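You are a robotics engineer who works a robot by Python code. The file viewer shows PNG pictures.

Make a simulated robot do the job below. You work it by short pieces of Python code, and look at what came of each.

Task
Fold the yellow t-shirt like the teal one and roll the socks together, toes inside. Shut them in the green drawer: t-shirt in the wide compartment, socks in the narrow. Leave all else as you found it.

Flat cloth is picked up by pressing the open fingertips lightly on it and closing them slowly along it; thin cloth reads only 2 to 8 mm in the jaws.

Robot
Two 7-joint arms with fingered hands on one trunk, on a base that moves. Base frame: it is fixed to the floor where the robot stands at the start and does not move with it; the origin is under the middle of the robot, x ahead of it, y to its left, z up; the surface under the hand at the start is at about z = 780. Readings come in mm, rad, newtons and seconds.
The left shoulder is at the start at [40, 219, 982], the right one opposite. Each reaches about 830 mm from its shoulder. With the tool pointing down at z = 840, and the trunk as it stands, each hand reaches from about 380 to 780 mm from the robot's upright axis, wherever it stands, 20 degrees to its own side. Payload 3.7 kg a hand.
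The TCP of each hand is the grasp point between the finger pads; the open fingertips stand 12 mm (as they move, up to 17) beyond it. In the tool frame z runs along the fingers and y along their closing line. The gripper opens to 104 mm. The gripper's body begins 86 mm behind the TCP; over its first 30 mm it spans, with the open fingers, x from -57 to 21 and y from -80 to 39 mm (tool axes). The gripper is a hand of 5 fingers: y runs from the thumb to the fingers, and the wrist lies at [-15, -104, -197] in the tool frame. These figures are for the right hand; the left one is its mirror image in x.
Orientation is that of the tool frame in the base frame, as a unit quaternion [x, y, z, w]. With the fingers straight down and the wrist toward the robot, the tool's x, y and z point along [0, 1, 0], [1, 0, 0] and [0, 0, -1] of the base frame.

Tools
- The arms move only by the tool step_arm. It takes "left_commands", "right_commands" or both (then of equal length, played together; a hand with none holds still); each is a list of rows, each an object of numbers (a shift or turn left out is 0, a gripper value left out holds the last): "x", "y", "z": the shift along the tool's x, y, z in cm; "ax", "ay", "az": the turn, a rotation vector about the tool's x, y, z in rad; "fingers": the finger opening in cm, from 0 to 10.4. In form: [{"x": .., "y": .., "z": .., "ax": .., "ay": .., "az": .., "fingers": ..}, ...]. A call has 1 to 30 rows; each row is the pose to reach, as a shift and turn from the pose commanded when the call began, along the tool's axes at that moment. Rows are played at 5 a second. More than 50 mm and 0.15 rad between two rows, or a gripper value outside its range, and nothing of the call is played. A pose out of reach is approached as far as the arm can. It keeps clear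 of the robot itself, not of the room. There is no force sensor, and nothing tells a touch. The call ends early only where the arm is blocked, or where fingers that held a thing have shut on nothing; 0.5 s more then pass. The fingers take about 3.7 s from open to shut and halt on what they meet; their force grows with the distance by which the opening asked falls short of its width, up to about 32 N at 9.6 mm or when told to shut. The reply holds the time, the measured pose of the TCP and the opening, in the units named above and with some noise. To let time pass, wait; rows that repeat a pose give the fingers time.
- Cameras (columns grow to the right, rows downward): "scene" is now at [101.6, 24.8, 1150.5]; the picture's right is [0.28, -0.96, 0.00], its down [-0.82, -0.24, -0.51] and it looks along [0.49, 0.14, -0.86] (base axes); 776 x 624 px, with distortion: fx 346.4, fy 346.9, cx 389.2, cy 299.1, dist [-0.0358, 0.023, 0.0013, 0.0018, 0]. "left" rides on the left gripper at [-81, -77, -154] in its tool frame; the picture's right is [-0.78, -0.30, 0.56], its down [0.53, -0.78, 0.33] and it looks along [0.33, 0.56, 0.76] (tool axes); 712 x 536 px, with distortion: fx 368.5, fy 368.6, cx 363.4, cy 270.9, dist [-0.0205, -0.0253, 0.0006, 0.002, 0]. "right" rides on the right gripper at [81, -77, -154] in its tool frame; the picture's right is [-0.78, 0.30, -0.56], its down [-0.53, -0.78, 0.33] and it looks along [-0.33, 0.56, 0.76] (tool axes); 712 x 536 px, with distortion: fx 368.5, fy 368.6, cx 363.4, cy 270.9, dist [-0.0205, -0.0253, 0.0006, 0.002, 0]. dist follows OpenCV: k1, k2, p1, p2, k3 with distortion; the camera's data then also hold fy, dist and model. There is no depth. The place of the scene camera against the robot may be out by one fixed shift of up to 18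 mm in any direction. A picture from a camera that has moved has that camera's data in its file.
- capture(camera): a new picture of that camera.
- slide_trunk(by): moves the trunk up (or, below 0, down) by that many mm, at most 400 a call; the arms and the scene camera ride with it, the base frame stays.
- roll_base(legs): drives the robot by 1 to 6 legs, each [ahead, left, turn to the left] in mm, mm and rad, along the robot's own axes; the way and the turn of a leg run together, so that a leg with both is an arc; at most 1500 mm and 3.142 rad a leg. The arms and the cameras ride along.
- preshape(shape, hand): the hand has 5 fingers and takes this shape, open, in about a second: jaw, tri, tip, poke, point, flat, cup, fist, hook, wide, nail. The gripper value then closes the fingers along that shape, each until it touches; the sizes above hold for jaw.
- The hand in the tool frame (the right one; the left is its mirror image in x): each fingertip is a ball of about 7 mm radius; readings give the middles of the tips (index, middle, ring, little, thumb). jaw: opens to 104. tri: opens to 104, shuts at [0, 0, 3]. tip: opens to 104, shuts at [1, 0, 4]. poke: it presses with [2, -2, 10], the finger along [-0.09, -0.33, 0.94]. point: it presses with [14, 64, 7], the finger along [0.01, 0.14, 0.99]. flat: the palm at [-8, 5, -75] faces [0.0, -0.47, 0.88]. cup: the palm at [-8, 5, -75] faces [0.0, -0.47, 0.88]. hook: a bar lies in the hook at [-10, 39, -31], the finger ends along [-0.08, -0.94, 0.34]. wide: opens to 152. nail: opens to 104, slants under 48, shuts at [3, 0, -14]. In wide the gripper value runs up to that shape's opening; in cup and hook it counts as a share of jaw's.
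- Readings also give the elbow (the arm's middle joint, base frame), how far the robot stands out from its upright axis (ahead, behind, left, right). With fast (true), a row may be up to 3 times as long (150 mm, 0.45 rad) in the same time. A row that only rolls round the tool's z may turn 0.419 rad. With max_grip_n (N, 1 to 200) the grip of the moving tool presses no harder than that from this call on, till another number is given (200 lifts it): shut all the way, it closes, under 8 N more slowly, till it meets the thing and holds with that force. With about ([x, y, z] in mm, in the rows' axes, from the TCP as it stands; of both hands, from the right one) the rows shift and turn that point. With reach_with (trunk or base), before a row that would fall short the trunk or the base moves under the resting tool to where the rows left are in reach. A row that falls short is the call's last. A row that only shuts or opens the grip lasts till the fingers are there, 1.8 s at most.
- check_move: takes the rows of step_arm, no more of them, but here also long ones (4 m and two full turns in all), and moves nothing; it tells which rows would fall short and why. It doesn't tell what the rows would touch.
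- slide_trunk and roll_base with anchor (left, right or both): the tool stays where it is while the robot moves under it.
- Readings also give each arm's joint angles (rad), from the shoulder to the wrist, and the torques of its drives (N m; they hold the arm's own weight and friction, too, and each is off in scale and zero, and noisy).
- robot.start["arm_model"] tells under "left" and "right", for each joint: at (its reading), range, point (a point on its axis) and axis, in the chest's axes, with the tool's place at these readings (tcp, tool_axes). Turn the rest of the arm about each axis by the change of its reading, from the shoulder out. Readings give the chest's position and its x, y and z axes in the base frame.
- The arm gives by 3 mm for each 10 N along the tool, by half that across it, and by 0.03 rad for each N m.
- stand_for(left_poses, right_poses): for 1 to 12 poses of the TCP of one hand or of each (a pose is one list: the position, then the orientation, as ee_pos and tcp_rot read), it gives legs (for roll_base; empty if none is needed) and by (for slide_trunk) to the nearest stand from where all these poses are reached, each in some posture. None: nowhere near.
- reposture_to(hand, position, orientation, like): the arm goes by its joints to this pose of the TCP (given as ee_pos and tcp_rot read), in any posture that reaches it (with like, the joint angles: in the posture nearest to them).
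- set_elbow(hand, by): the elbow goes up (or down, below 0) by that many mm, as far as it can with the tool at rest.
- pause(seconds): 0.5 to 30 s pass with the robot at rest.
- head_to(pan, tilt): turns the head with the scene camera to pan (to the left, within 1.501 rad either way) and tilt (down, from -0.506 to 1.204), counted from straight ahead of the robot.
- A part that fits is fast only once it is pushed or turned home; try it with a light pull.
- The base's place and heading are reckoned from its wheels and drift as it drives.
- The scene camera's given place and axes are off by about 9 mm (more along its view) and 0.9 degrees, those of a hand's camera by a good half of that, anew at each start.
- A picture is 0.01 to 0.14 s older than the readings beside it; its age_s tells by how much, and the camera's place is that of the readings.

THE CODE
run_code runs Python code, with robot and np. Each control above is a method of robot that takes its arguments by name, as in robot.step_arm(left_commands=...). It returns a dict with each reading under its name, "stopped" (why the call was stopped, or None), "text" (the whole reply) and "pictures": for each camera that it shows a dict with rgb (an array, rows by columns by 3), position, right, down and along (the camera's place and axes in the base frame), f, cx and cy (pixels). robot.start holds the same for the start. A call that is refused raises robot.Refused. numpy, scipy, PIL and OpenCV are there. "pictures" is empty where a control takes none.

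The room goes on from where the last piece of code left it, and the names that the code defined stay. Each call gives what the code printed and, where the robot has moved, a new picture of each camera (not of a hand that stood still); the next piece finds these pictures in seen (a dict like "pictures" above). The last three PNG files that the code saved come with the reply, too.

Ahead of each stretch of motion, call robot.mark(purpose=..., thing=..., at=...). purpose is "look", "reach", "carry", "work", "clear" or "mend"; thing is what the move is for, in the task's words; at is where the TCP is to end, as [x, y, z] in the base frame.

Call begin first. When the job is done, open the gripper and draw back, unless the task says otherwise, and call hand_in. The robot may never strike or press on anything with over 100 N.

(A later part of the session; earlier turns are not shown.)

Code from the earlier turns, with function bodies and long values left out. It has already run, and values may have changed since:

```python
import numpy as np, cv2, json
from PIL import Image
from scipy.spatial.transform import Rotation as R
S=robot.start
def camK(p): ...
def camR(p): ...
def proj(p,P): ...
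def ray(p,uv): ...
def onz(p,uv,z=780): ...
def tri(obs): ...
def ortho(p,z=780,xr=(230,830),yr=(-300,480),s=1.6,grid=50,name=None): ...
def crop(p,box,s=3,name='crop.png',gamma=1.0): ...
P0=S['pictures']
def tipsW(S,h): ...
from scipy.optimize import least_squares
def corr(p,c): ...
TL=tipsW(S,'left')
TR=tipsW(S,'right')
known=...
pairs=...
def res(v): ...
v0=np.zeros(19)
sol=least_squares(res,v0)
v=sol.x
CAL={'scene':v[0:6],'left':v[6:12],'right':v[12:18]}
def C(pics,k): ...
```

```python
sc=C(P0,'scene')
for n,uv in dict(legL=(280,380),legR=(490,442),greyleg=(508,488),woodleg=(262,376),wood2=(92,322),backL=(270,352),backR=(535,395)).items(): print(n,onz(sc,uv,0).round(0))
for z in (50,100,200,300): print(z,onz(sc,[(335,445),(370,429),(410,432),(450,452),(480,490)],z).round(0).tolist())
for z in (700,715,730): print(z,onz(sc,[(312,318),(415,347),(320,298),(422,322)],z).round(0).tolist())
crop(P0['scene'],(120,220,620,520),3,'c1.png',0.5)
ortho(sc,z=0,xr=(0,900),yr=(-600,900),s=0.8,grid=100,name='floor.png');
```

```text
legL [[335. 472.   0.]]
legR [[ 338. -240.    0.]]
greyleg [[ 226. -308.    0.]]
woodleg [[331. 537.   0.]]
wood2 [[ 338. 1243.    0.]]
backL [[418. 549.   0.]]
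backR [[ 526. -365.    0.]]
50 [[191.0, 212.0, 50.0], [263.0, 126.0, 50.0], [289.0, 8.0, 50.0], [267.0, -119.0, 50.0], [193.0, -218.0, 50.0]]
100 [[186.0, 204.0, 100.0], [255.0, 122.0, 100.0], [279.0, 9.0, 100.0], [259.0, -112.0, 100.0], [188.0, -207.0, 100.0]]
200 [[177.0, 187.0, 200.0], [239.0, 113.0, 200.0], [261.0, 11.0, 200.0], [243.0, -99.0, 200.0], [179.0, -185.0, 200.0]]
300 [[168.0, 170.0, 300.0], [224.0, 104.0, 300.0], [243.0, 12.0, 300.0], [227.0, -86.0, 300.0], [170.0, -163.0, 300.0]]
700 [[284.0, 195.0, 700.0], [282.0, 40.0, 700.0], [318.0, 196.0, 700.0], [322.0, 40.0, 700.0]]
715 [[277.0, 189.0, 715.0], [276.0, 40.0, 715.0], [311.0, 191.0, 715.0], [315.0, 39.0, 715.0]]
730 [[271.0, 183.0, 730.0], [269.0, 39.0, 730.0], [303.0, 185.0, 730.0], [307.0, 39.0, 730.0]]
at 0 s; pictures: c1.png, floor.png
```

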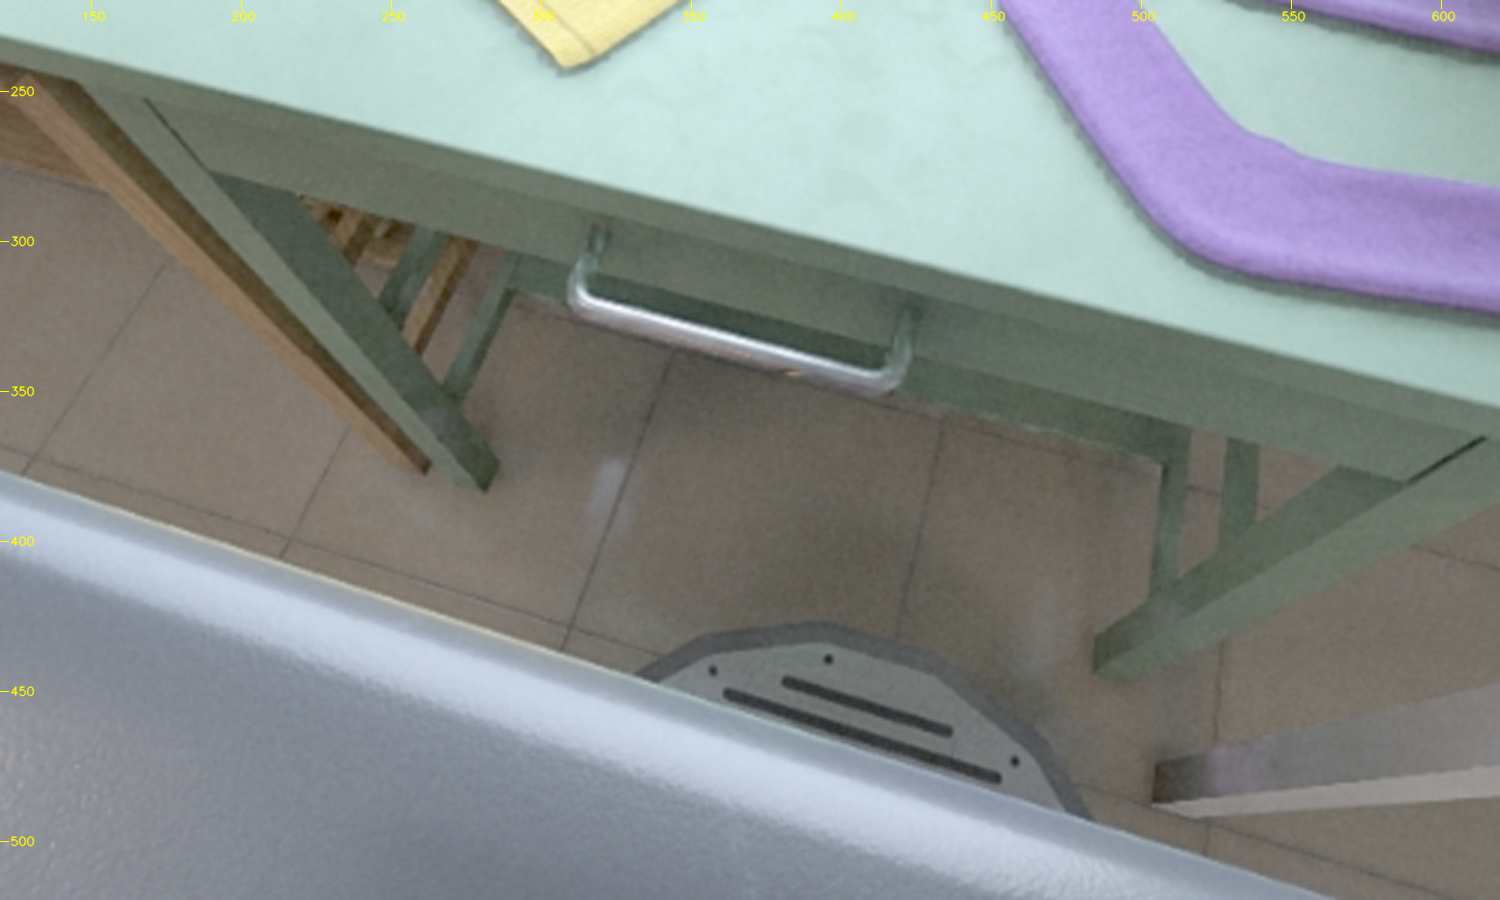

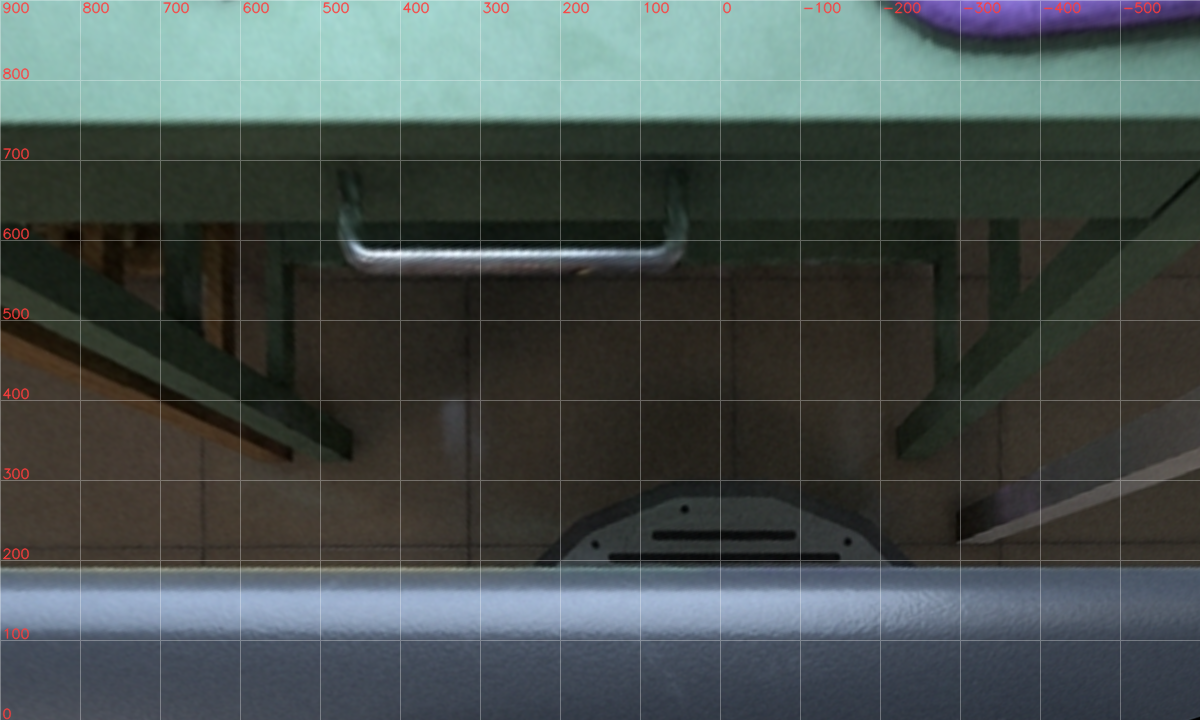

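```python
AM=S['arm_model']
def fk(h,q):
    m=AM[h];Rm=np.eye(3);t=np.zeros(3);pts=[];axs=[]
    for i in range(7):
        a=np.array(m['axis'][i]);a=a/np.linalg.norm(a);p=np.array(m['point'][i])
        pts.append(Rm@p+t);axs.append(Rm@a)
        Ri=R.from_rotvec(a*(q[i]-m['at'][i])).as_matrix()
        t=Rm@(p-Ri@p)+t;Rm=Rm@Ri
    return Rm@np.array(m['tcp'])+t,Rm@np.array(m['tool_axes']).T,np.array(pts),np.array(axs)
def jac(h,q):
    p,Rm,pts,axs=fk(h,q)
    return np.vstack([np.cross(axs,p-pts).T,axs.T])
def ik(h,pos,Rm,q0,chest,it=80):
    q=np.array(q0,float);rg=np.array(AM[h]['range']);pos=np.array(pos)-chest
    for k in range(it):
        p,Rc,pts,axs=fk(h,q)
        e=np.r_[(pos-p)/300,R.from_matrix(Rm@Rc.T).as_rotvec()]
        if np.linalg.norm(e)<1e-3:break
        J=np.vstack([np.cross(axs,p-pts).T/300,axs.T])
        w=np.ones(7)
        for _ in range(3):
            Jw=J*w
            dq=w*(Jw.T@np.linalg.solve(Jw@Jw.T+1e-3*np.eye(6),e))
            bad=((q+dq<rg[:,0]+.03)&(dq<0))|((q+dq>rg[:,1]-.03)&(dq>0))
            if not (bad&(w>0)).any():break
            w[bad]=0
        n=np.abs(dq).max()
        if n>.2:dq*=.2/n
        q=np.clip(q+dq,rg[:,0]+.03,rg[:,1]-.03)
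    return q,np.linalg.norm(e[:3])*300,np.linalg.norm(e[3:]),pts+chest
R0=np.array([[0,1,0],[1,0,0],[0,0,-1.]]).T
def ori(yaw=0,pitch=0,roll=0):
    # yaw: closing line (thumb->fingers) turned to the left of +x; pitch>0: fingers point forward along closing line; roll about closing line
    return R.from_euler('z',yaw,degrees=True).as_matrix()@R.from_euler('y',-pitch,degrees=True).as_matrix()@R.from_euler('x',roll,degrees=True).as_matrix()@R0
print(ori(0,30)[:,2])
rs=[robot.capture(camera='scene') for i in range(6)]
print(rs[0].keys()); print(rs[0]['text'])
for k in ('left_ee_pos','left_tcp_rot','left_joint torques','right_joint torques','robot x, y, heading','left_fingertips'):
    if k in rs[0]: print(k,np.mean([r[k] for r in rs],0),np.std([r[k] for r in rs],0))
```

```text
[ 0.5    0.    -0.866]
dict_keys(['stopped', 'text', 'taken', 'pictures'])
taken
at 0 s; pictures: none, as the robot has not moved
```

```python
def quat(Rm): return R.from_matrix(Rm).as_quat().tolist()
def P(pos,Rm): return [float(x) for x in pos]+quat(Rm)
Lp=[P((455,455,795),ori()),P((500,455,850),ori()),P((560,455,800),ori()),P((690,455,795),ori()),P((520,165,800),ori(-60)),P((520,440,815),ori(-60))]
Rp=[P((385,235,795),ori()),P((500,235,920),ori()),P((630,235,800),ori()),P((760,235,795),ori()),P((620,165,800),ori(60)),P((620,440,815),ori(60))]
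print(robot.stand_for(left_poses=Lp,right_poses=Rp))
print(robot.stand_for(left_poses=Lp[:4],right_poses=Rp[:4]))
def test(h,poses,chest,q0=None):
    q=q0 if q0 is not None else S[h+'_joint angles']
    for ps in poses:
        q,e,er,pts=ik(h,ps[:3],R.from_quat(ps[3:]).as_matrix(),q,np.array(chest,float))
        print(h,np.round(ps[:3]),q.round(2),round(e,1),round(er,3),'elbow',pts[3].round(0))
for ch in [(0,320,982),(0,320,1060)]:
    print(ch);test('left',Lp,ch);test('right',Rp,ch)
```

```text
{'stopped': None, 'text': 'legs: [[150.0, 150.0, 0.0], [0.0, 0.0, 0.262]]\nby: 0.0', 'legs': [[150.0, 150.0, 0.0], [0.0, 0.0, 0.262]], 'by': 0.0, 'pictures': {}}
{'stopped': None, 'text': 'legs: [[150.0, 150.0, 0.0], [0.0, 0.0, 0.262]]\nby: 0.0', 'legs': [[150.0, 150.0, 0.0], [0.0, 0.0, 0.262]], 'by': 0.0, 'pictures': {}}
(0, 320, 982)
left [455. 455. 795.] [ 1.04  0.66 -0.91  2.18  0.73 -1.81  1.09] 0.2 0.0 elbow [269. 720. 861.]
left [500. 455. 850.] [ 1.19  0.58 -0.87  1.98  0.81 -1.84  0.98] 0.2 0.001 elbow [297. 700. 894.]
left [560. 455. 800.] [ 1.14  0.54 -0.93  1.75  0.71 -1.63  0.88] 0.2 0.0 elbow [299. 687. 877.]
left [690. 455. 795.] [ 1.31  0.28 -0.95  1.03  0.71 -1.33  0.57] 0.0 0.0 elbow [340. 611. 914.]
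left [520. 165. 800.] [ 1.27 -0.06 -1.05  1.23  1.04 -1.3   0.07] 0.0 0.0 elbow [343. 503. 899.]
left [520. 440. 815.] [ 1.13  0.63 -0.81  1.65  1.36 -1.43 -0.22] 0.0 0.0 elbow [284. 712. 882.]
right [385. 235. 795.] [ 1.61  0.27 -1.5   1.56 -1.93  1.69 -1.89] 125.3 0.311 elbow [349.  34. 997.]
right [500. 235. 920.] [ 1.76  0.55 -1.35  1.85 -1.95  1.64 -1.9 ] 0.0 0.0 elbow [ 313.  -50. 1038.]
right [630. 235. 800.] [ 1.54  0.4  -1.48  1.35 -2.15  1.28 -2.13] 0.0 0.0 elbow [339.  -5. 976.]
right [760. 235. 795.] [ 1.55 -0.03 -1.39  0.35 -2.01  0.99 -2.69] 14.5 0.032 elbow [355. 128. 980.]
right [620. 165. 800.] [ 1.62 -0.06 -1.98  0.35 -1.69  0.83 -2.69] 149.1 0.998 elbow [354. 141. 995.]
right [620. 440. 815.] [ 1.84  0.09 -1.96  1.32 -1.65  0.59 -2.66] 48.1 0.235 elbow [ 347.   89. 1059.]
(0, 320, 1060)
left [455. 455. 795.] [ 0.82  0.67 -0.95  2.15  0.53 -1.66  1.07] 0.0 0.0 elbow [237. 722. 894.]
left [500. 455. 850.] [ 0.98  0.6  -0.89  2.    0.64 -1.71  0.97] 0.1 0.0 elbow [271. 705. 922.]
left [560. 455. 800.] [ 0.96  0.53 -0.94  1.73  0.57 -1.5   0.87] 0.0 0.0 elbow [277. 686. 911.]
left [690. 455. 795.] [ 1.17  0.27 -0.94  0.99  0.62 -1.2   0.58] 0.0 0.0 elbow [329. 607. 951.]
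left [520. 165. 800.] [ 1.13 -0.05 -1.1   1.21  0.95 -1.18  0.02] 0.0 0.0 elbow [329. 506. 935.]
left [520. 440. 815.] [ 0.99  0.65 -0.88  1.65  1.3  -1.26 -0.29] 0.1 0.0 elbow [265. 719. 930.]
right [385. 235. 795.] [ 1.39  0.26 -1.55  1.56 -2.16  1.59 -1.84] 125.9 0.299 elbow [ 345.   36. 1003.]
right [500. 235. 920.] [ 1.57  0.58 -1.38  1.93 -2.13  1.59 -1.85] 0.0 0.0 elbow [ 315.  -57. 1063.]
right [630. 235. 800.] [ 1.39  0.39 -1.48  1.33 -2.29  1.18 -2.1 ] 0.0 0.0 elbow [ 335.   -3. 1007.]
right [760. 235. 795.] [ 1.41  0.06 -1.41  0.53 -2.15  0.9  -2.54] 24.1 0.047 elbow [ 353.  101. 1012.]
right [620. 165. 800.] [ 1.91  0.56 -2.45  1.61 -2.02  0.11 -2.55] 49.1 0.292 elbow [ 304.  -58. 1137.]
right [620. 440. 815.] [ 2.01  0.56 -2.45  1.77 -2.2  -0.09 -2.26] 203.1 0.317 elbow [ 295.  -58. 1163.]
at 0 s; pictures: scene
```

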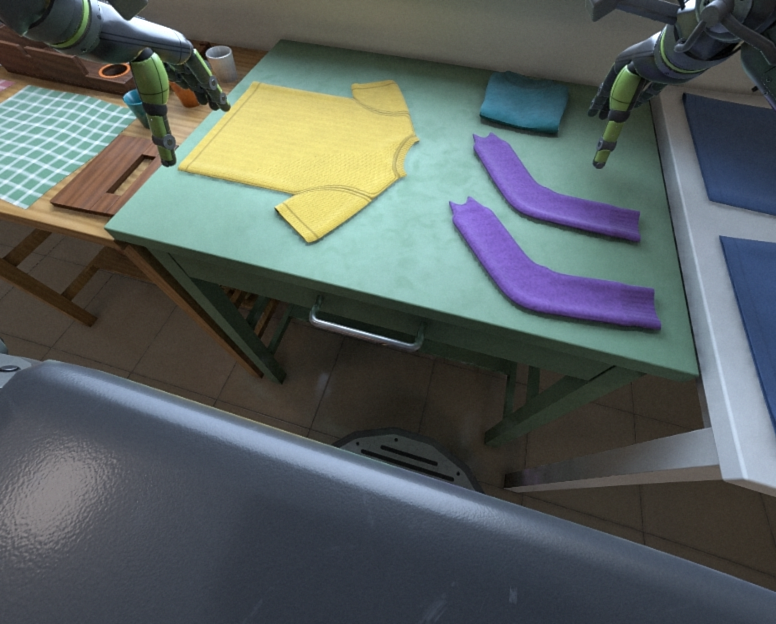

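```python
qn=[1.2,0.5,-0.9,1.7,0.85,-1.6,0.85]
Lp=[P((455,455,795),ori()),P((500,455,850),ori()),P((560,455,800),ori()),P((690,455,795),ori()),P((520,165,800),ori(-70)),P((520,440,815),ori(-70))]
Rp=[P((390,235,795),ori()),P((500,235,920),ori()),P((630,235,800),ori()),P((755,235,795),ori()),P((620,165,800),ori(70)),P((620,440,815),ori(70))]
for ch in [(0,320,1030),(20,320,1030),(20,320,1080)]:
    print(ch);test('left',Lp,ch);test('right',Rp,ch,qn)
```

```text
(0, 320, 1030)
left [455. 455. 795.] [ 0.91  0.67 -0.94  2.17  0.61 -1.72  1.08] 0.0 0.0 elbow [250. 722. 881.]
left [500. 455. 850.] [ 1.06  0.6  -0.88  2.    0.71 -1.76  0.98] 0.2 0.001 elbow [282. 704. 911.]
left [560. 455. 800.] [ 1.03  0.54 -0.94  1.74  0.63 -1.55  0.88] 0.2 0.0 elbow [285. 688. 897.]
left [690. 455. 795.] [ 1.22  0.28 -0.95  1.02  0.65 -1.25  0.58] 0.0 0.0 elbow [334. 610. 936.]
left [520. 165. 800.] [ 1.2  -0.06 -1.07  1.15  1.12 -1.22 -0.2 ] 0.0 0.0 elbow [337. 502. 926.]
left [520. 440. 815.] [ 1.06  0.62 -0.85  1.57  1.43 -1.37 -0.48] 0.0 0.0 elbow [278. 710. 913.]
right [390. 235. 795.] [ 0.95  0.54 -1.1   2.33  0.55 -1.93  1.31] 0.0 0.0 elbow [273. -48. 874.]
right [500. 235. 920.] [ 1.28  0.42 -0.91  1.91  0.79 -1.92  1.05] 0.0 0.0 elbow [326. -15. 957.]
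right [630. 235. 800.] [ 1.18  0.32 -1.03  1.34  0.62 -1.42  0.82] 0.0 0.0 elbow [326.  18. 923.]
right [755. 235. 795.] [ 1.42 -0.05 -1.08  0.34  0.8  -0.97  0.43] 12.1 0.025 elbow [353. 133. 994.]
right [620. 165. 800.] [ 1.2   0.41 -0.8   0.94  1.42 -1.41 -0.88] 0.1 0.0 elbow [321. -12. 936.]
right [620. 440. 815.] [ 1.42 -0.27 -0.9   0.35  1.28 -1.17 -0.75] 0.2 0.0 elbow [339. 200. 999.]
(20, 320, 1030)
left [455. 455. 795.] [ 0.89  0.69 -0.95  2.24  0.61 -1.76  1.12] 0.0 0.0 elbow [265. 727. 880.]
left [500. 455. 850.] [ 1.05  0.62 -0.88  2.08  0.72 -1.8   1.02] 0.2 0.001 elbow [297. 710. 910.]
left [560. 455. 800.] [ 1.01  0.57 -0.94  1.83  0.63 -1.58  0.92] 0.2 0.0 elbow [299. 696. 895.]
left [690. 455. 795.] [ 1.19  0.33 -0.96  1.16  0.65 -1.3   0.64] 0.0 0.0 elbow [346. 627. 927.]
left [520. 165. 800.] [ 1.18 -0.02 -1.09  1.26  1.11 -1.23 -0.12] 0.2 0.0 elbow [356. 513. 920.]
left [520. 440. 815.] [ 1.05  0.67 -0.86  1.67  1.45 -1.35 -0.42] 0.0 0.0 elbow [289. 723. 914.]
right [390. 235. 795.] [ 1.17  0.24 -1.17  1.7   0.75 -1.91  1.18] 116.2 0.281 elbow [350.  43. 916.]
right [500. 235. 920.] [ 1.35  0.48 -1.01  1.98  0.89 -1.89  1.16] 0.1 0.0 elbow [343. -33. 978.]
right [630. 235. 800.] [ 1.22  0.38 -1.14  1.45  0.68 -1.42  0.93] 0.0 0.0 elbow [344.  -2. 935.]
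right [755. 235. 795.] [ 1.41 -0.02 -1.1   0.42  0.8  -1.02  0.46] 0.0 0.0 elbow [373. 125. 990.]
right [620. 165. 800.] [ 1.16  0.47 -0.82  1.09  1.44 -1.4  -0.8 ] 0.1 0.0 elbow [329. -32. 927.]
right [620. 440. 815.] [ 1.34 -0.15 -0.97  0.67  1.25 -1.2  -0.57] 0.1 0.0 elbow [364. 165. 970.]
(20, 320, 1080)
left [455. 455. 795.] [ 0.7   0.66 -0.91  2.2   0.44 -1.67  1.05] 0.0 0.0 elbow [236. 721. 891.]
left [500. 455. 850.] [ 0.87  0.6  -0.84  2.08  0.57 -1.74  0.96] 0.2 0.001 elbow [275. 704. 917.]
left [560. 455. 800.] [ 0.86  0.54 -0.89  1.8   0.5  -1.51  0.87] 0.0 0.0 elbow [280. 687. 907.]
left [690. 455. 795.] [ 1.08  0.3  -0.89  1.12  0.55 -1.23  0.61] 0.0 0.0 elbow [336. 617. 946.]
left [520. 165. 800.] [ 1.08 -0.03 -1.09  1.22  1.03 -1.17 -0.18] 0.0 0.0 elbow [342. 510. 940.]
left [520. 440. 815.] [ 0.94  0.66 -0.86  1.64  1.38 -1.28 -0.49] 0.1 0.0 elbow [276. 720. 938.]
right [390. 235. 795.] [ 0.79  0.56 -1.16  2.36  0.37 -1.86  1.31] 0.0 0.0 elbow [262. -54. 890.]
right [500. 235. 920.] [ 1.13  0.44 -0.92  2.02  0.69 -1.9   1.08] 0.0 0.0 elbow [329. -22. 966.]
right [630. 235. 800.] [ 1.05  0.34 -1.03  1.42  0.53 -1.38  0.86] 0.1 0.0 elbow [329.  10. 939.]
right [755. 235. 795.] [ 1.35 -0.1  -0.97  0.25  0.68 -0.9   0.4 ] 0.1 0.0 elbow [ 368.  147. 1023.]
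right [620. 165. 800.] [ 1.22 -0.07 -0.76  0.25  0.84 -0.9  -0.92] 139.4 0.421 elbow [361. 135. 987.]
right [620. 440. 815.] [ 1.2  -0.23 -0.7   0.62  0.96 -1.21 -0.68] 0.1 0.0 elbow [349. 184. 983.]
at 0 s; pictures: none, as the robot has not moved
```

```python
robot.mark(purpose='look',thing='floor beside the table',at=S['left_ee_pos'])
r=robot.head_to(pan=1.25,tilt=0.7)
print(r['text'])
LOG=[r]
```

```text
time: 1.6
left_ee_pos: [410.6, 370.3, 885.4]
left_tcp_rot: [0.708, 0.706, -0.004, -0.002]
left_width: 103.6
left_shape: jaw
left_fingertips: [[-6.1, 58.3, 3.3], [11.6, 59.2, 4.5], [28.2, 60.5, -0.8], [43.5, 57.8, -19.3], [-0.2, -58.6, 1.8]]
left_joint angles: [0.621, 1.333, -0.11, 2.133, 1.306, -1.59, 0.569]
left_joint torques: [7.16, 10.9, 8.25, -0.51, -0.33, 0.7, 0.13]
left_elbow: [100.9, 526.9, 930.8]
right_ee_pos: [595.9, -132.5, 857.3]
right_tcp_rot: [0.705, 0.709, -0.004, 0.001]
right_width: 103.6
right_shape: jaw
right_fingertips: [[5.6, 57.9, 3.7], [-10.8, 58.9, 4.1], [-28.4, 58.9, -0.3], [-42.9, 56.7, -18.5], [0.3, -59.2, 2.1]]
right_joint angles: [1.391, 0.51, -1.056, 1.557, -2.265, 1.587, -2.297]
right_joint torques: [15.32, -1.04, 6.14, 1.47, -0.51, -0.47, -0.03]
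right_elbow: [322.9, -358.9, 941.0]
trunk travel left (down, up): [-219.0, 253.0]
robot x, y, heading: [-1.8, 2.0, -0.001]
stands out: [670.0, 430.0, 600.0, 440.0]
chest position: [1.2, 1.3, 981.5]
chest axes: [[1.0, 0.0, -0.0012], [0.0, 1.0, -0.0012], [0.0012, 0.0012, 1.0]]
head pan, tilt: [1.251, 0.7]
at 2 s; pictures: scene
```

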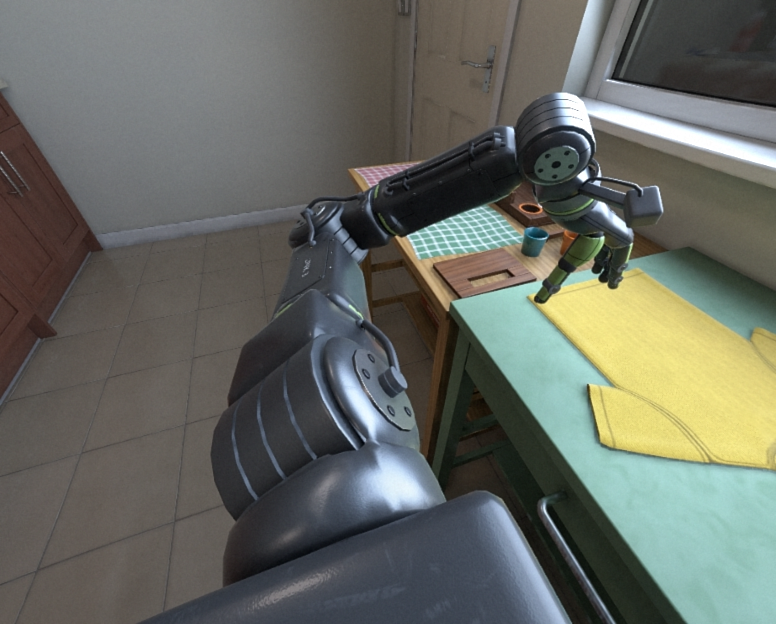

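```python
from scipy.spatial.transform import Slerp
from scipy.interpolate import PchipInterpolator
cur=r; cmd={}
def sync(r,hs=('left','right')):
    global cur
    cur=r
    for h in hs: cmd[h]=[np.array(r[h+'_ee_pos'],float),R.from_quat(r[h+'_tcp_rot']).as_matrix(),(cmd[h][2] if h in cmd else 104.)]
sync(r)
def show(r,hs=('left','right')):
    print('t',r['time'],'stopped',r['stopped'],'base',r['robot x, y, heading'],'chest',r['chest position'])
    for h in hs:
        Rm=R.from_quat(r[h+'_tcp_rot']).as_matrix()
        print(h,r[h+'_ee_pos'],'err',(np.array(r[h+'_ee_pos'])-cmd[h][0]).round(1),'rerr',R.from_matrix(Rm@cmd[h][1].T).as_rotvec().round(3),'w',r[h+'_width'],'q',np.round(r[h+'_joint angles'],2).tolist())
        print('    tau',r[h+'_joint torques'],'tips',[r[h+'_fingertips'][i] for i in(0,1,2,4)])
def rows_of(h,poses):
    p0,Rm0,w0=cmd[h];out=[]
    for p,Rm,w in poses:
        d=Rm0.T@(np.array(p)-p0)/10;a=R.from_matrix(Rm0.T@Rm).as_rotvec()
        out.append(dict(x=float(d[0]),y=float(d[1]),z=float(d[2]),ax=float(a[0]),ay=float(a[1]),az=float(a[2]),fingers=float(w)/10))
    return out
def curve(start,wps,n=None,step=35,rstep=0.11,ease=True):
    # smooth curve through waypoints (pos,R,width); returns rows
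    W=[start]+list(wps)
    Ps=np.array([w[0] for w in W],float);Rs=R.from_matrix(np.array([w[1] for w in W]));ws=np.array([w[2] for w in W],float)
    d=[max(np.linalg.norm(Ps[i+1]-Ps[i])/step,(Rs[i+1]*Rs[i].inv()).magnitude()/rstep,0.05) for i in range(len(W)-1)]
    t=np.r_[0,np.cumsum(d)]
    if n is None: n=max(1,int(np.ceil(t[-1]*(1.2 if ease else 1))))
    u=np.arange(1,n+1)/n
    if ease: u=0.6*u+0.4*(3*u*u-2*u**3)
    u=np.clip(u*t[-1],0,t[-1])
    pp=PchipInterpolator(t,Ps)(u);rr=Slerp(t,Rs)(u).as_matrix();ww=np.interp(u,t,ws)
    return [(pp[i],rr[i],ww[i]) for i in range(n)]
def both(Lw,Rw,**k):
    n=max(len(curve(cmd['left'],Lw,**k)),len(curve(cmd['right'],Rw,**k)))
    return curve(cmd['left'],Lw,n=n,**k),curve(cmd['right'],Rw,n=n,**k)
def check(L=None,Rr=None):
    kw={}
    if L: kw['left_commands']=rows_of('left',L[:30])
    if Rr: kw['right_commands']=rows_of('right',Rr[:30])
    t=robot.check_move(**kw)['text'];print(t);return t
def play(L=None,Rr=None,quiet=False,**opt):
    global cur
    n=len(L or Rr)
    for i in range(0,n,30):
        kw=dict(opt)
        if L: kw['left_commands']=rows_of('left',L[i:i+30])
        if Rr: kw['right_commands']=rows_of('right',Rr[i:i+30])
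        r=robot.step_arm(**kw);cur=r;LOG.append({k:v for k,v in r.items() if k!='pictures'})
        for h,T in(('left',L),('right',Rr)):
            if T:
                e=T[i:i+30][-1];cmd[h]=[np.array(e[0],float),e[1],float(e[2])]
        if r['stopped']:
            print('STOPPED',r['text']);break
    if not quiet: show(r,[h for h,T in(('left',L),('right',Rr)) if T])
    return r
robot.mark(purpose='reach',thing='yellow t-shirt',at=[455,455,800])
r=robot.slide_trunk(by=70);sync(r)
r=robot.roll_base(legs=[[-15,320,0]]);sync(r)
r=robot.head_to(pan=0.0,tilt=0.85);sync(r);show(r)
```

```text
t 7.6 stopped None base [-15.2, 327.9, 0.004] chest [-15.0, 324.6, 1050.6]
left [392.9, 694.8, 954.9] err [0. 0. 0.] rerr [0. 0. 0.] w 103.6 q [0.63, 1.33, -0.12, 2.13, 1.31, -1.59, 0.57]
    tau [7.65, 10.74, 8.29, -0.1, -0.35, 0.69, 0.19] tips [[-6.1, 58.3, 3.3], [11.6, 59.2, 4.5], [28.2, 60.5, -0.8], [-0.2, -58.6, 1.8]]
right [579.9, 193.4, 927.0] err [0. 0. 0.] rerr [0. 0. 0.] w 103.6 q [1.39, 0.51, -1.05, 1.56, -2.27, 1.59, -2.3]
    tau [15.31, -0.87, 6.32, 1.67, -0.48, -0.45, 0.0] tips [[5.6, 57.9, 3.7], [-10.8, 58.9, 4.1], [-28.4, 58.9, -0.3], [0.3, -59.2, 2.1]]
at 8 s; pictures: scene, right, left
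```

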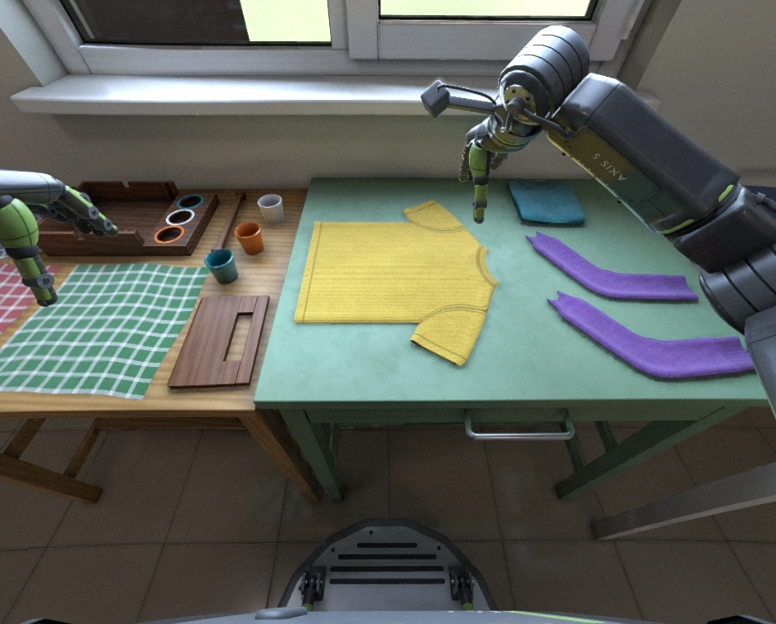

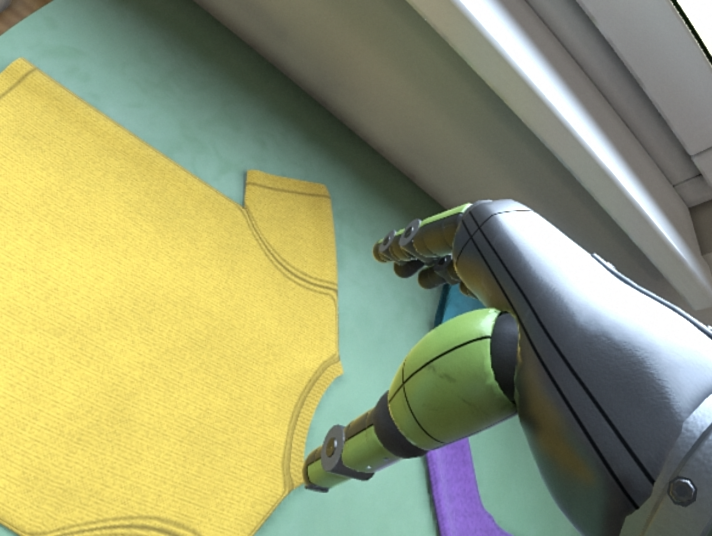

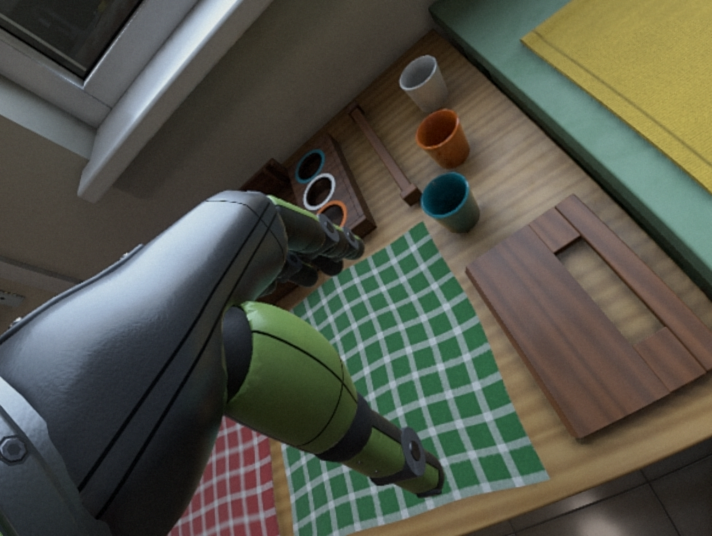

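```python
P1=dict(seen)
ortho(C(P1,'scene'),z=784,xr=(280,900),yr=(-150,560),s=1.5,name='o1.png');
ortho(C(P1,'right'),z=784,xr=(280,900),yr=(-150,560),s=1.5,name='o2.png');
print('sill corner',tri([(C(P1,'scene'),(12,97)),(C(P1,'left'),(95,203))]))
print(tri([(C(P1,'scene'),(20,113)),(C(P1,'left'),(97,203))]),tri([(C(P1,'scene'),(11,97)),(C(P1,'left'),(78,193))]))
print('handle',tri([(C(P1,'scene'),(471,435)),(C(P0,'scene'),(313,318))]),tri([(C(P1,'scene'),(572,435)),(C(P0,'scene'),(417,346))]))
print('shirt',tri([(C(P1,'scene'),(295,322)),(C(P0,'scene'),(178,169))]),tri([(C(P1,'scene'),(255,402)),(C(P0,'scene'),(104,227.2))]))
```

```text
sill corner (array([ 979.2, 1205.1,  916.7]), [11.0, 11.0])
(array([ 819.4, 1058.6,  953.7]), [0.7, 0.7]) (array([ 837. , 1070. ,  976.3]), [0.6, 0.6])
handle (array([288.3, 197.7, 688.2]), [0.9, 0.9]) (array([288.5,  38.2, 687.3]), [1.1, 1.1])
shirt (array([441.1, 481.5, 775. ]), [0.8, 0.8]) (array([302.7, 513.8, 773.2]), [1.1, 1.1])
at 8 s; pictures: o1.png, o2.png
```

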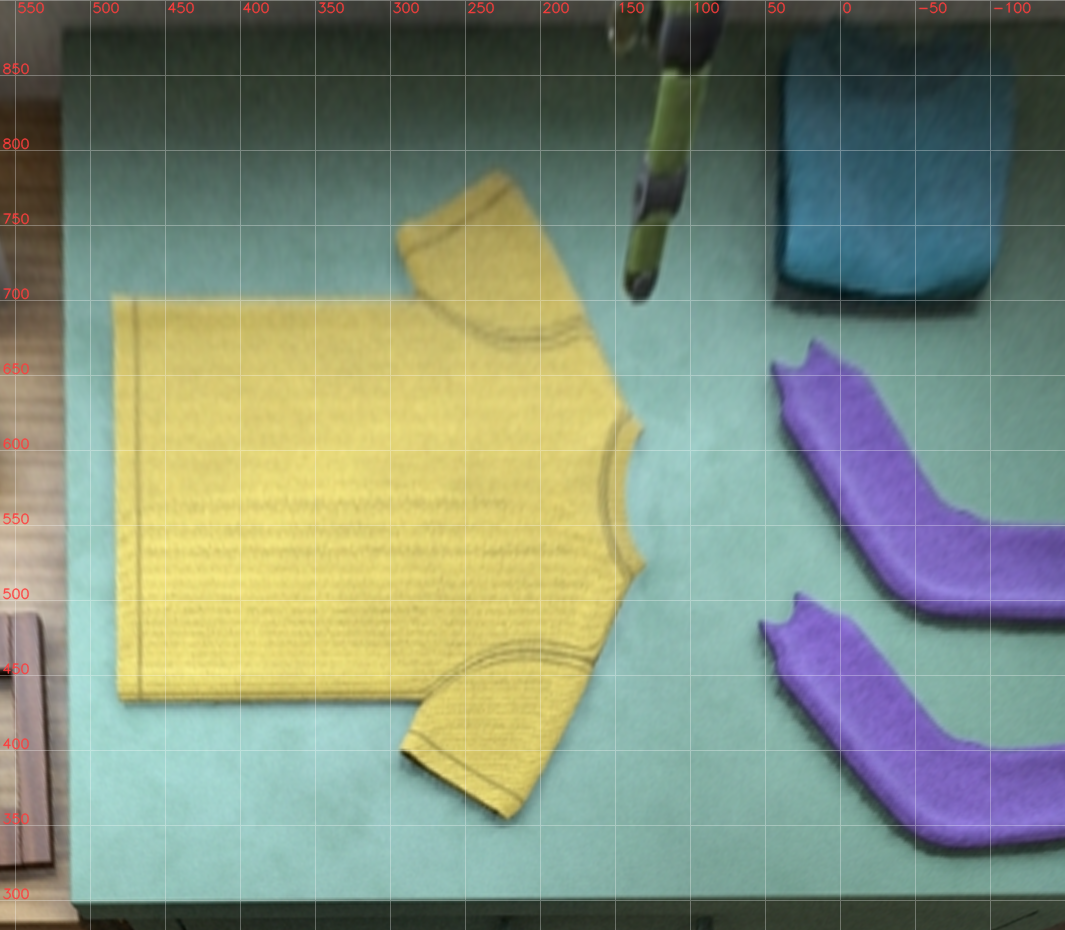

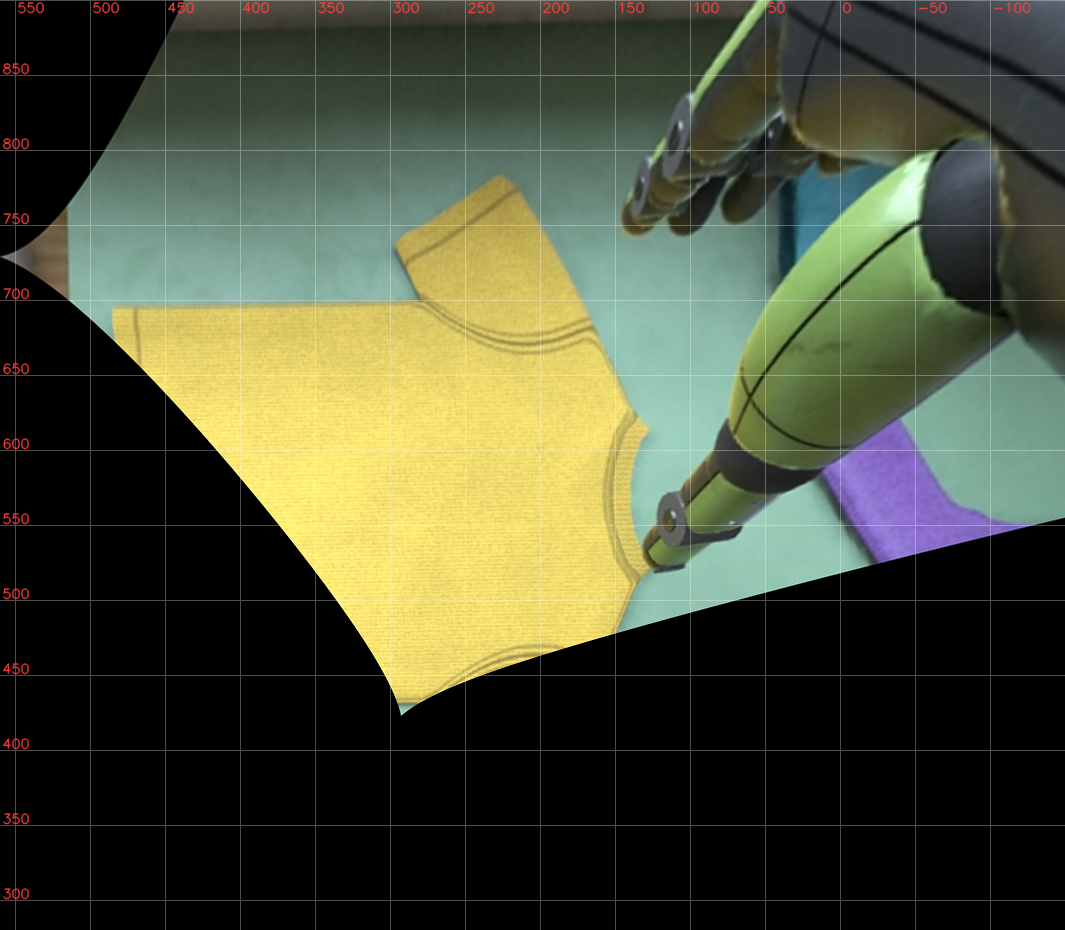

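```python
def chest(): return np.array(cur['chest position'])
tgt=(405,243,900)
q1,e,er,_=ik('right',tgt,ori(),[1.0,0.55,-1.0,2.2,0.55,-1.85,1.2],chest());print(q1,e,er)
q0=np.array(cur['right_joint angles'])
for u in np.linspace(0,1,11):
    p,Rm,pts,ax=fk('right',q0+(q1-q0)*u)
    print(round(u,1),(p+chest()).round(0),Rm[:,2].round(2),'cam',(p+chest()+Rm@[81,-77,-154]).round(0))
tgt=(420,243,850)
q1,e,er,_=ik('right',tgt,ori(),[1.0,0.55,-1.0,2.2,0.55,-1.85,1.2],chest());print(q1,e,er)
for u in np.linspace(0,1,11):
    p,Rm,pts,ax=fk('right',q0+(q1-q0)*u)
    print(round(u,1),(p+chest()).round(0),Rm[:,2].round(2),'cam',(p+chest()+Rm@[81,-77,-154]).round(0))
```

```text
[ 1.273  0.526 -1.079  2.224  0.865 -1.941  1.353] 0.01041527465241829 1.8439461065128108e-05
0.0 [579. 190. 929.] [-0. -0. -1.] cam [ 501.  272. 1083.]
0.1 [546. 314. 962.] [-0.09  0.56 -0.82] cam [ 484.  290. 1141.]
0.2 [ 494.  397. 1041.] [-0.26  0.91 -0.31] cam [ 481.  274. 1185.]
0.3 [ 459.  423. 1137.] [-0.27  0.9   0.33] cam [ 497.  245. 1191.]
0.4 [ 461.  404. 1214.] [0.01 0.61 0.79] cam [ 510.  230. 1154.]
0.5 [ 497.  365. 1242.] [0.47 0.26 0.84] cam [ 497.  242. 1097.]
0.6 [ 540.  331. 1212.] [0.88 0.03 0.48] cam [ 452.  271. 1054.]
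0.7 [ 560.  311. 1137.] [ 0.99 -0.03 -0.1 ] cam [ 396.  302. 1042.]
0.8 [ 541.  298. 1044.] [ 0.79  0.01 -0.62] cam [ 353.  321. 1053.]
0.9 [484. 279. 958.] [ 0.39  0.03 -0.92] cam [ 333.  329. 1063.]
1.0 [405. 243. 900.] [-0.  0. -1.] cam [ 328.  324. 1054.]
[ 1.027  0.487 -0.996  2.185  0.624 -1.919  1.198] 0.002918021877650798 7.309557604085919e-06
0.0 [579. 190. 929.] [-0. -0. -1.] cam [ 501.  272. 1083.]
0.1 [548. 312. 952.] [-0.09  0.55 -0.83] cam [ 486.  290. 1131.]
0.2 [ 501.  395. 1021.] [-0.25  0.91 -0.33] cam [ 485.  275. 1168.]
0.3 [ 470.  422. 1111.] [-0.25  0.92  0.3 ] cam [ 501.  244. 1169.]
0.4 [ 475.  402. 1184.] [0.   0.63 0.78] cam [ 516.  224. 1129.]
0.5 [ 512.  359. 1209.] [0.45 0.24 0.86] cam [ 509.  231. 1068.]
0.6 [ 556.  317. 1177.] [ 0.85 -0.04  0.52] cam [ 471.  259. 1017.]
0.7 [ 578.  291. 1099.] [ 0.99 -0.14 -0.04] cam [418. 292. 996.]
0.8 [ 561.  278. 1002.] [ 0.81 -0.1  -0.58] cam [ 375.  316. 1001.]
0.9 [504. 266. 912.] [ 0.42 -0.03 -0.91] cam [ 352.  326. 1010.]
1.0 [420. 243. 850.] [-0. -0. -1.] cam [ 343.  324. 1004.]
at 8 s; pictures: none, as the robot has not moved
```

```python
robot.mark(purpose='reach',thing='yellow t-shirt, near sleeve',at=[400,245,800])
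tgt=(425,243,880)
q1,e,er,_=ik('right',tgt,ori(),[1.0,0.55,-1.0,2.2,0.55,-1.85,1.2],chest());print(q1,e,er)
try:
    r=robot.reposture_to(hand='right',position=list(tgt),orientation=quat(ori()),like=q1.tolist());sync(r);show(r)
except robot.Refused as ex: print('refused',ex)
```

```text
[ 1.092  0.461 -0.95   2.163  0.688 -1.971  1.182] 0.02650011112368838 5.342142194359801e-05
t 13.1 stopped None base [-15.2, 327.9, 0.004] chest [-15.3, 324.9, 1051.5]
left [392.8, 694.8, 954.9] err [0. 0. 0.] rerr [0. 0. 0.] w 103.6 q [0.62, 1.33, -0.12, 2.13, 1.3, -1.59, 0.57]
    tau [7.7, 11.14, 8.21, -0.31, -0.35, 0.7, 0.17] tips [[-6.1, 58.3, 3.3], [11.6, 59.2, 4.5], [28.2, 60.5, -0.8], [-0.2, -58.6, 1.8]]
right [425.8, 242.9, 880.1] err [0. 0. 0.] rerr [0. 0. 0.] w 104.0 q [1.13, 0.49, -0.99, 2.17, 0.72, -1.94, 1.22]
    tau [12.04, 0.06, 5.71, 1.58, -0.57, 0.42, -0.04] tips [[5.6, 57.9, 3.7], [-10.8, 58.9, 4.1], [-28.4, 58.9, -0.3], [0.3, -59.2, 2.1]]
at 13 s; pictures: scene, right
```

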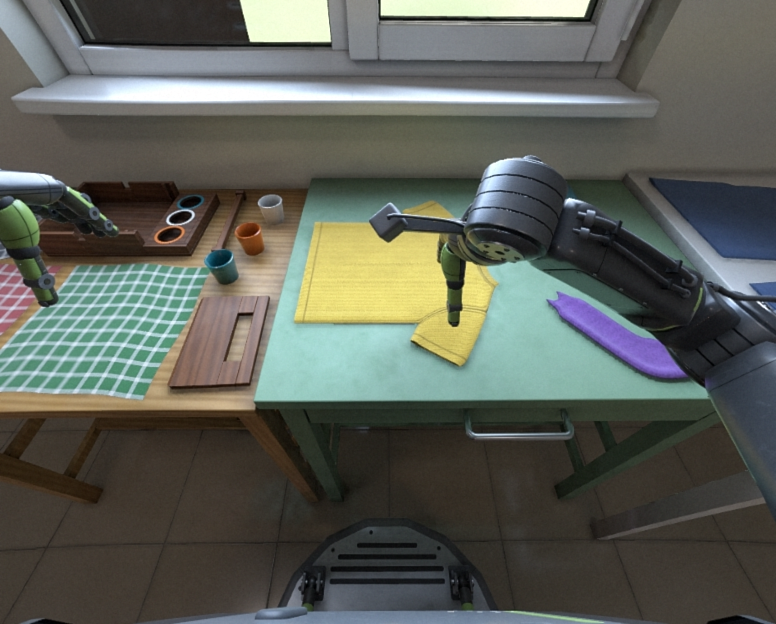

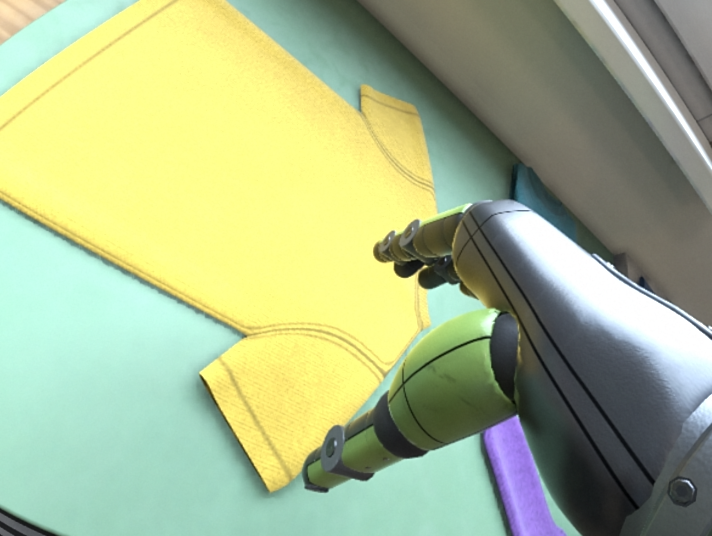

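```python
def u_(yaw): return np.array([np.cos(np.radians(yaw)),np.sin(np.radians(yaw)),0])
gL=np.array([434,466,0])+25*u_(-20); gR=np.array([372,248,0])+27*u_(-25)
print(gL,gR)
robot.mark(purpose='reach',thing='yellow t-shirt, near edge and sleeve',at=[gL[0],gL[1],797])
L,Rr=both([((445,520,885),ori(-12),55),((gL[0],gL[1],812),ori(-20),34)],[((gR[0]+5,gR[1],850),ori(-15),55),((gR[0],gR[1],812),ori(-25),36)],step=25)
print(len(L));t=check(L,Rr)
```

```text
[457.492 457.449   0.   ] [396.47  236.589   0.   ]
15
every row is in reach
left fingertips at the last pose, as now bent (base frame): [[509.0, 432.0, 810.0], [516.0, 447.0, 809.0], [523.0, 463.0, 813.0], [525.0, 478.0, 832.0], [402.0, 477.0, 811.0]]
right fingertips at the last pose, as now bent (base frame): [[451.0, 218.0, 809.0], [444.0, 202.0, 808.0], [437.0, 186.0, 812.0], [429.0, 174.0, 831.0], [342.0, 261.0, 810.0]]
at 13 s; pictures: scene
```

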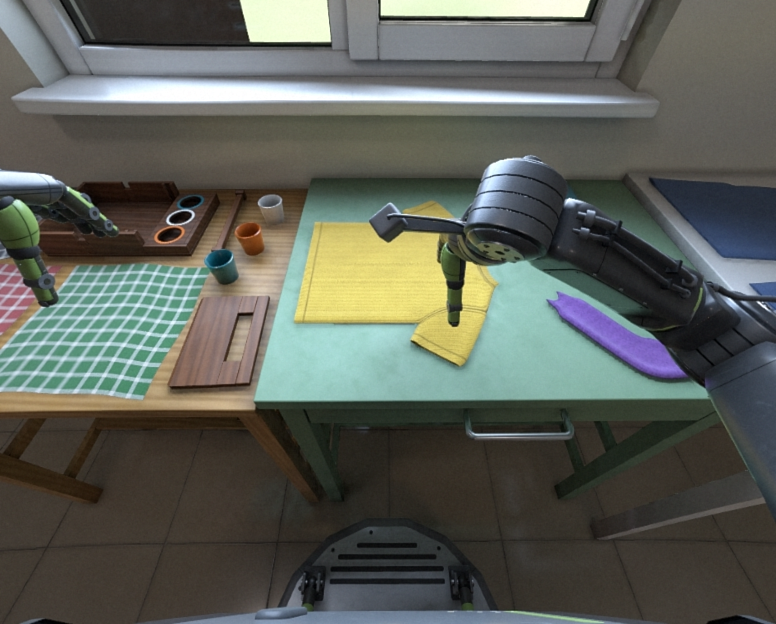

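```python
r=play(L,Rr)
```

```text
t 17.3 stopped None base [-15.2, 327.9, 0.004] chest [-14.8, 323.8, 1049.3]
left [456.9, 456.8, 813.2] err [-0.6 -0.6  1.2] rerr [ 0.004  0.005 -0.001] w 32.8 q [0.82, 0.66, -0.77, 2.08, 0.75, -1.54, 0.62]
    tau [12.31, 2.14, 8.12, 2.96, -0.31, 0.56, 0.16] tips [[-6.4, 24.3, 4.1], [10.8, 23.5, 3.8], [26.5, 25.1, -0.1], [-0.4, -25.4, 2.4]]
right [395.4, 236.3, 812.5] err [-1.1 -0.3  0.5] rerr [-0.002  0.003  0.002] w 36.8 q [1.39, 0.49, -1.53, 2.19, 0.83, -1.94, 2.0]
    tau [11.68, -0.98, 5.87, 1.03, -0.56, -0.22, -0.03] tips [[5.9, 25.4, 4.2], [-10.5, 25.4, 3.1], [-26.9, 25.9, 0.5], [0.5, -26.3, 2.8]]
at 17 s; pictures: scene, right, left
```

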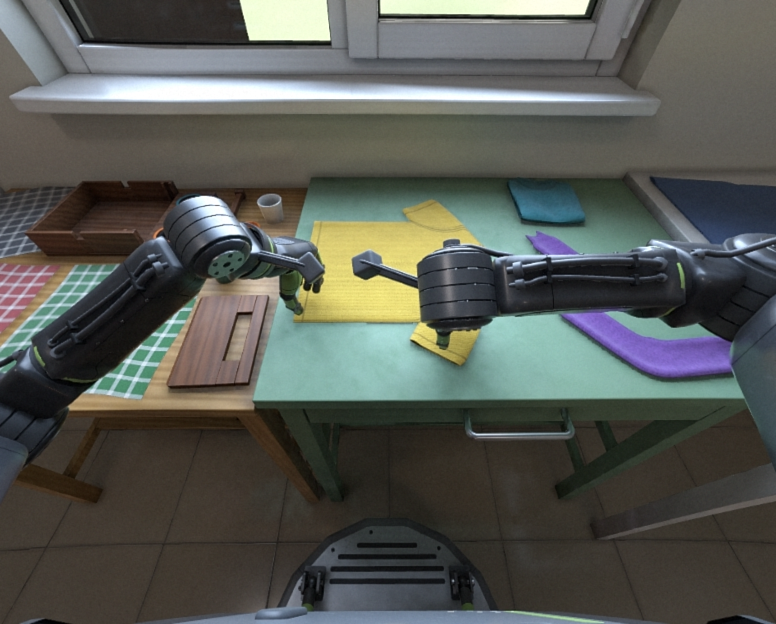

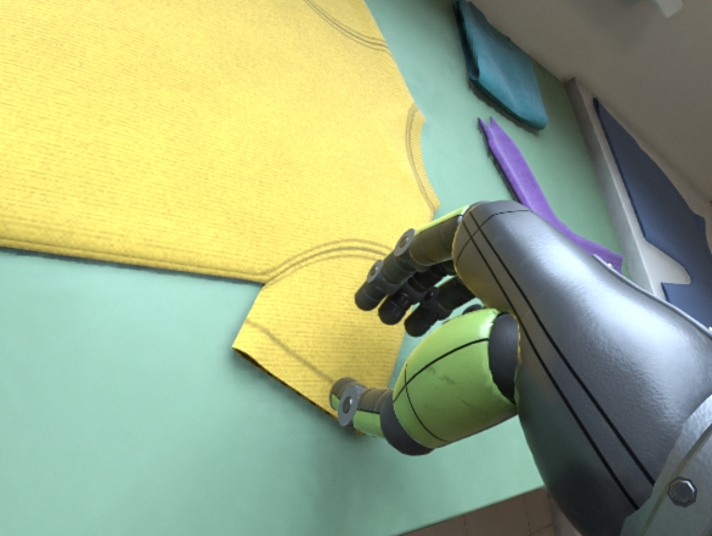

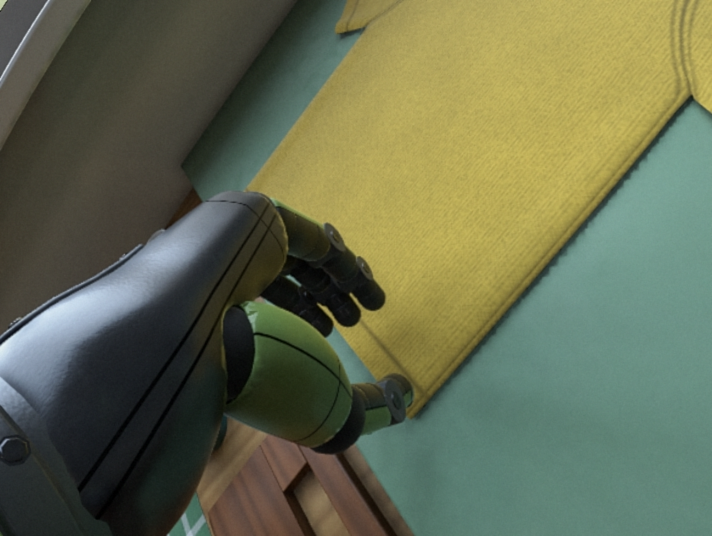

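```python
def ortho_marks(p,z,xr,yr,s,pts,name,grid=20):
    im=ortho(p,z=z,xr=xr,yr=yr,s=s,grid=grid)
    for q in pts: cv2.circle(im,(int((yr[1]-q[1])*s),int((xr[1]-q[0])*s)),int(7*s),(255,0,0),1,cv2.LINE_AA)
    if name: Image.fromarray(im).save(name)
    return im
a=ortho_marks(C(seen,'left'),784,(340,540),(360,540),3.5,tipsW(cur,'left'),None)
b=ortho_marks(C(seen,'right'),786,(320,520),(150,330),3.5,tipsW(cur,'right'),None)
Image.fromarray(np.hstack([a,b])).save('o1.png')
print(tri([(C(seen,'right'),(233,347)),(C(P1,'scene'),(411,341))]))
print(tri([(C(seen,'left'),(413,418)),(C(P1,'scene'),(295,322))]))
print(tri([(C(seen,'left'),(692,96)),(C(seen,'right'),(265,284))]))
```

```text
(array([393.8, 293.7, 788.7]), [1.2, 1.2])
(array([422.5, 472.4, 797.7]), [1.5, 1.5])
(array([422.3, 284.8, 799.7]), [0.2, 0.2])
at 17 s; pictures: o1.png
```

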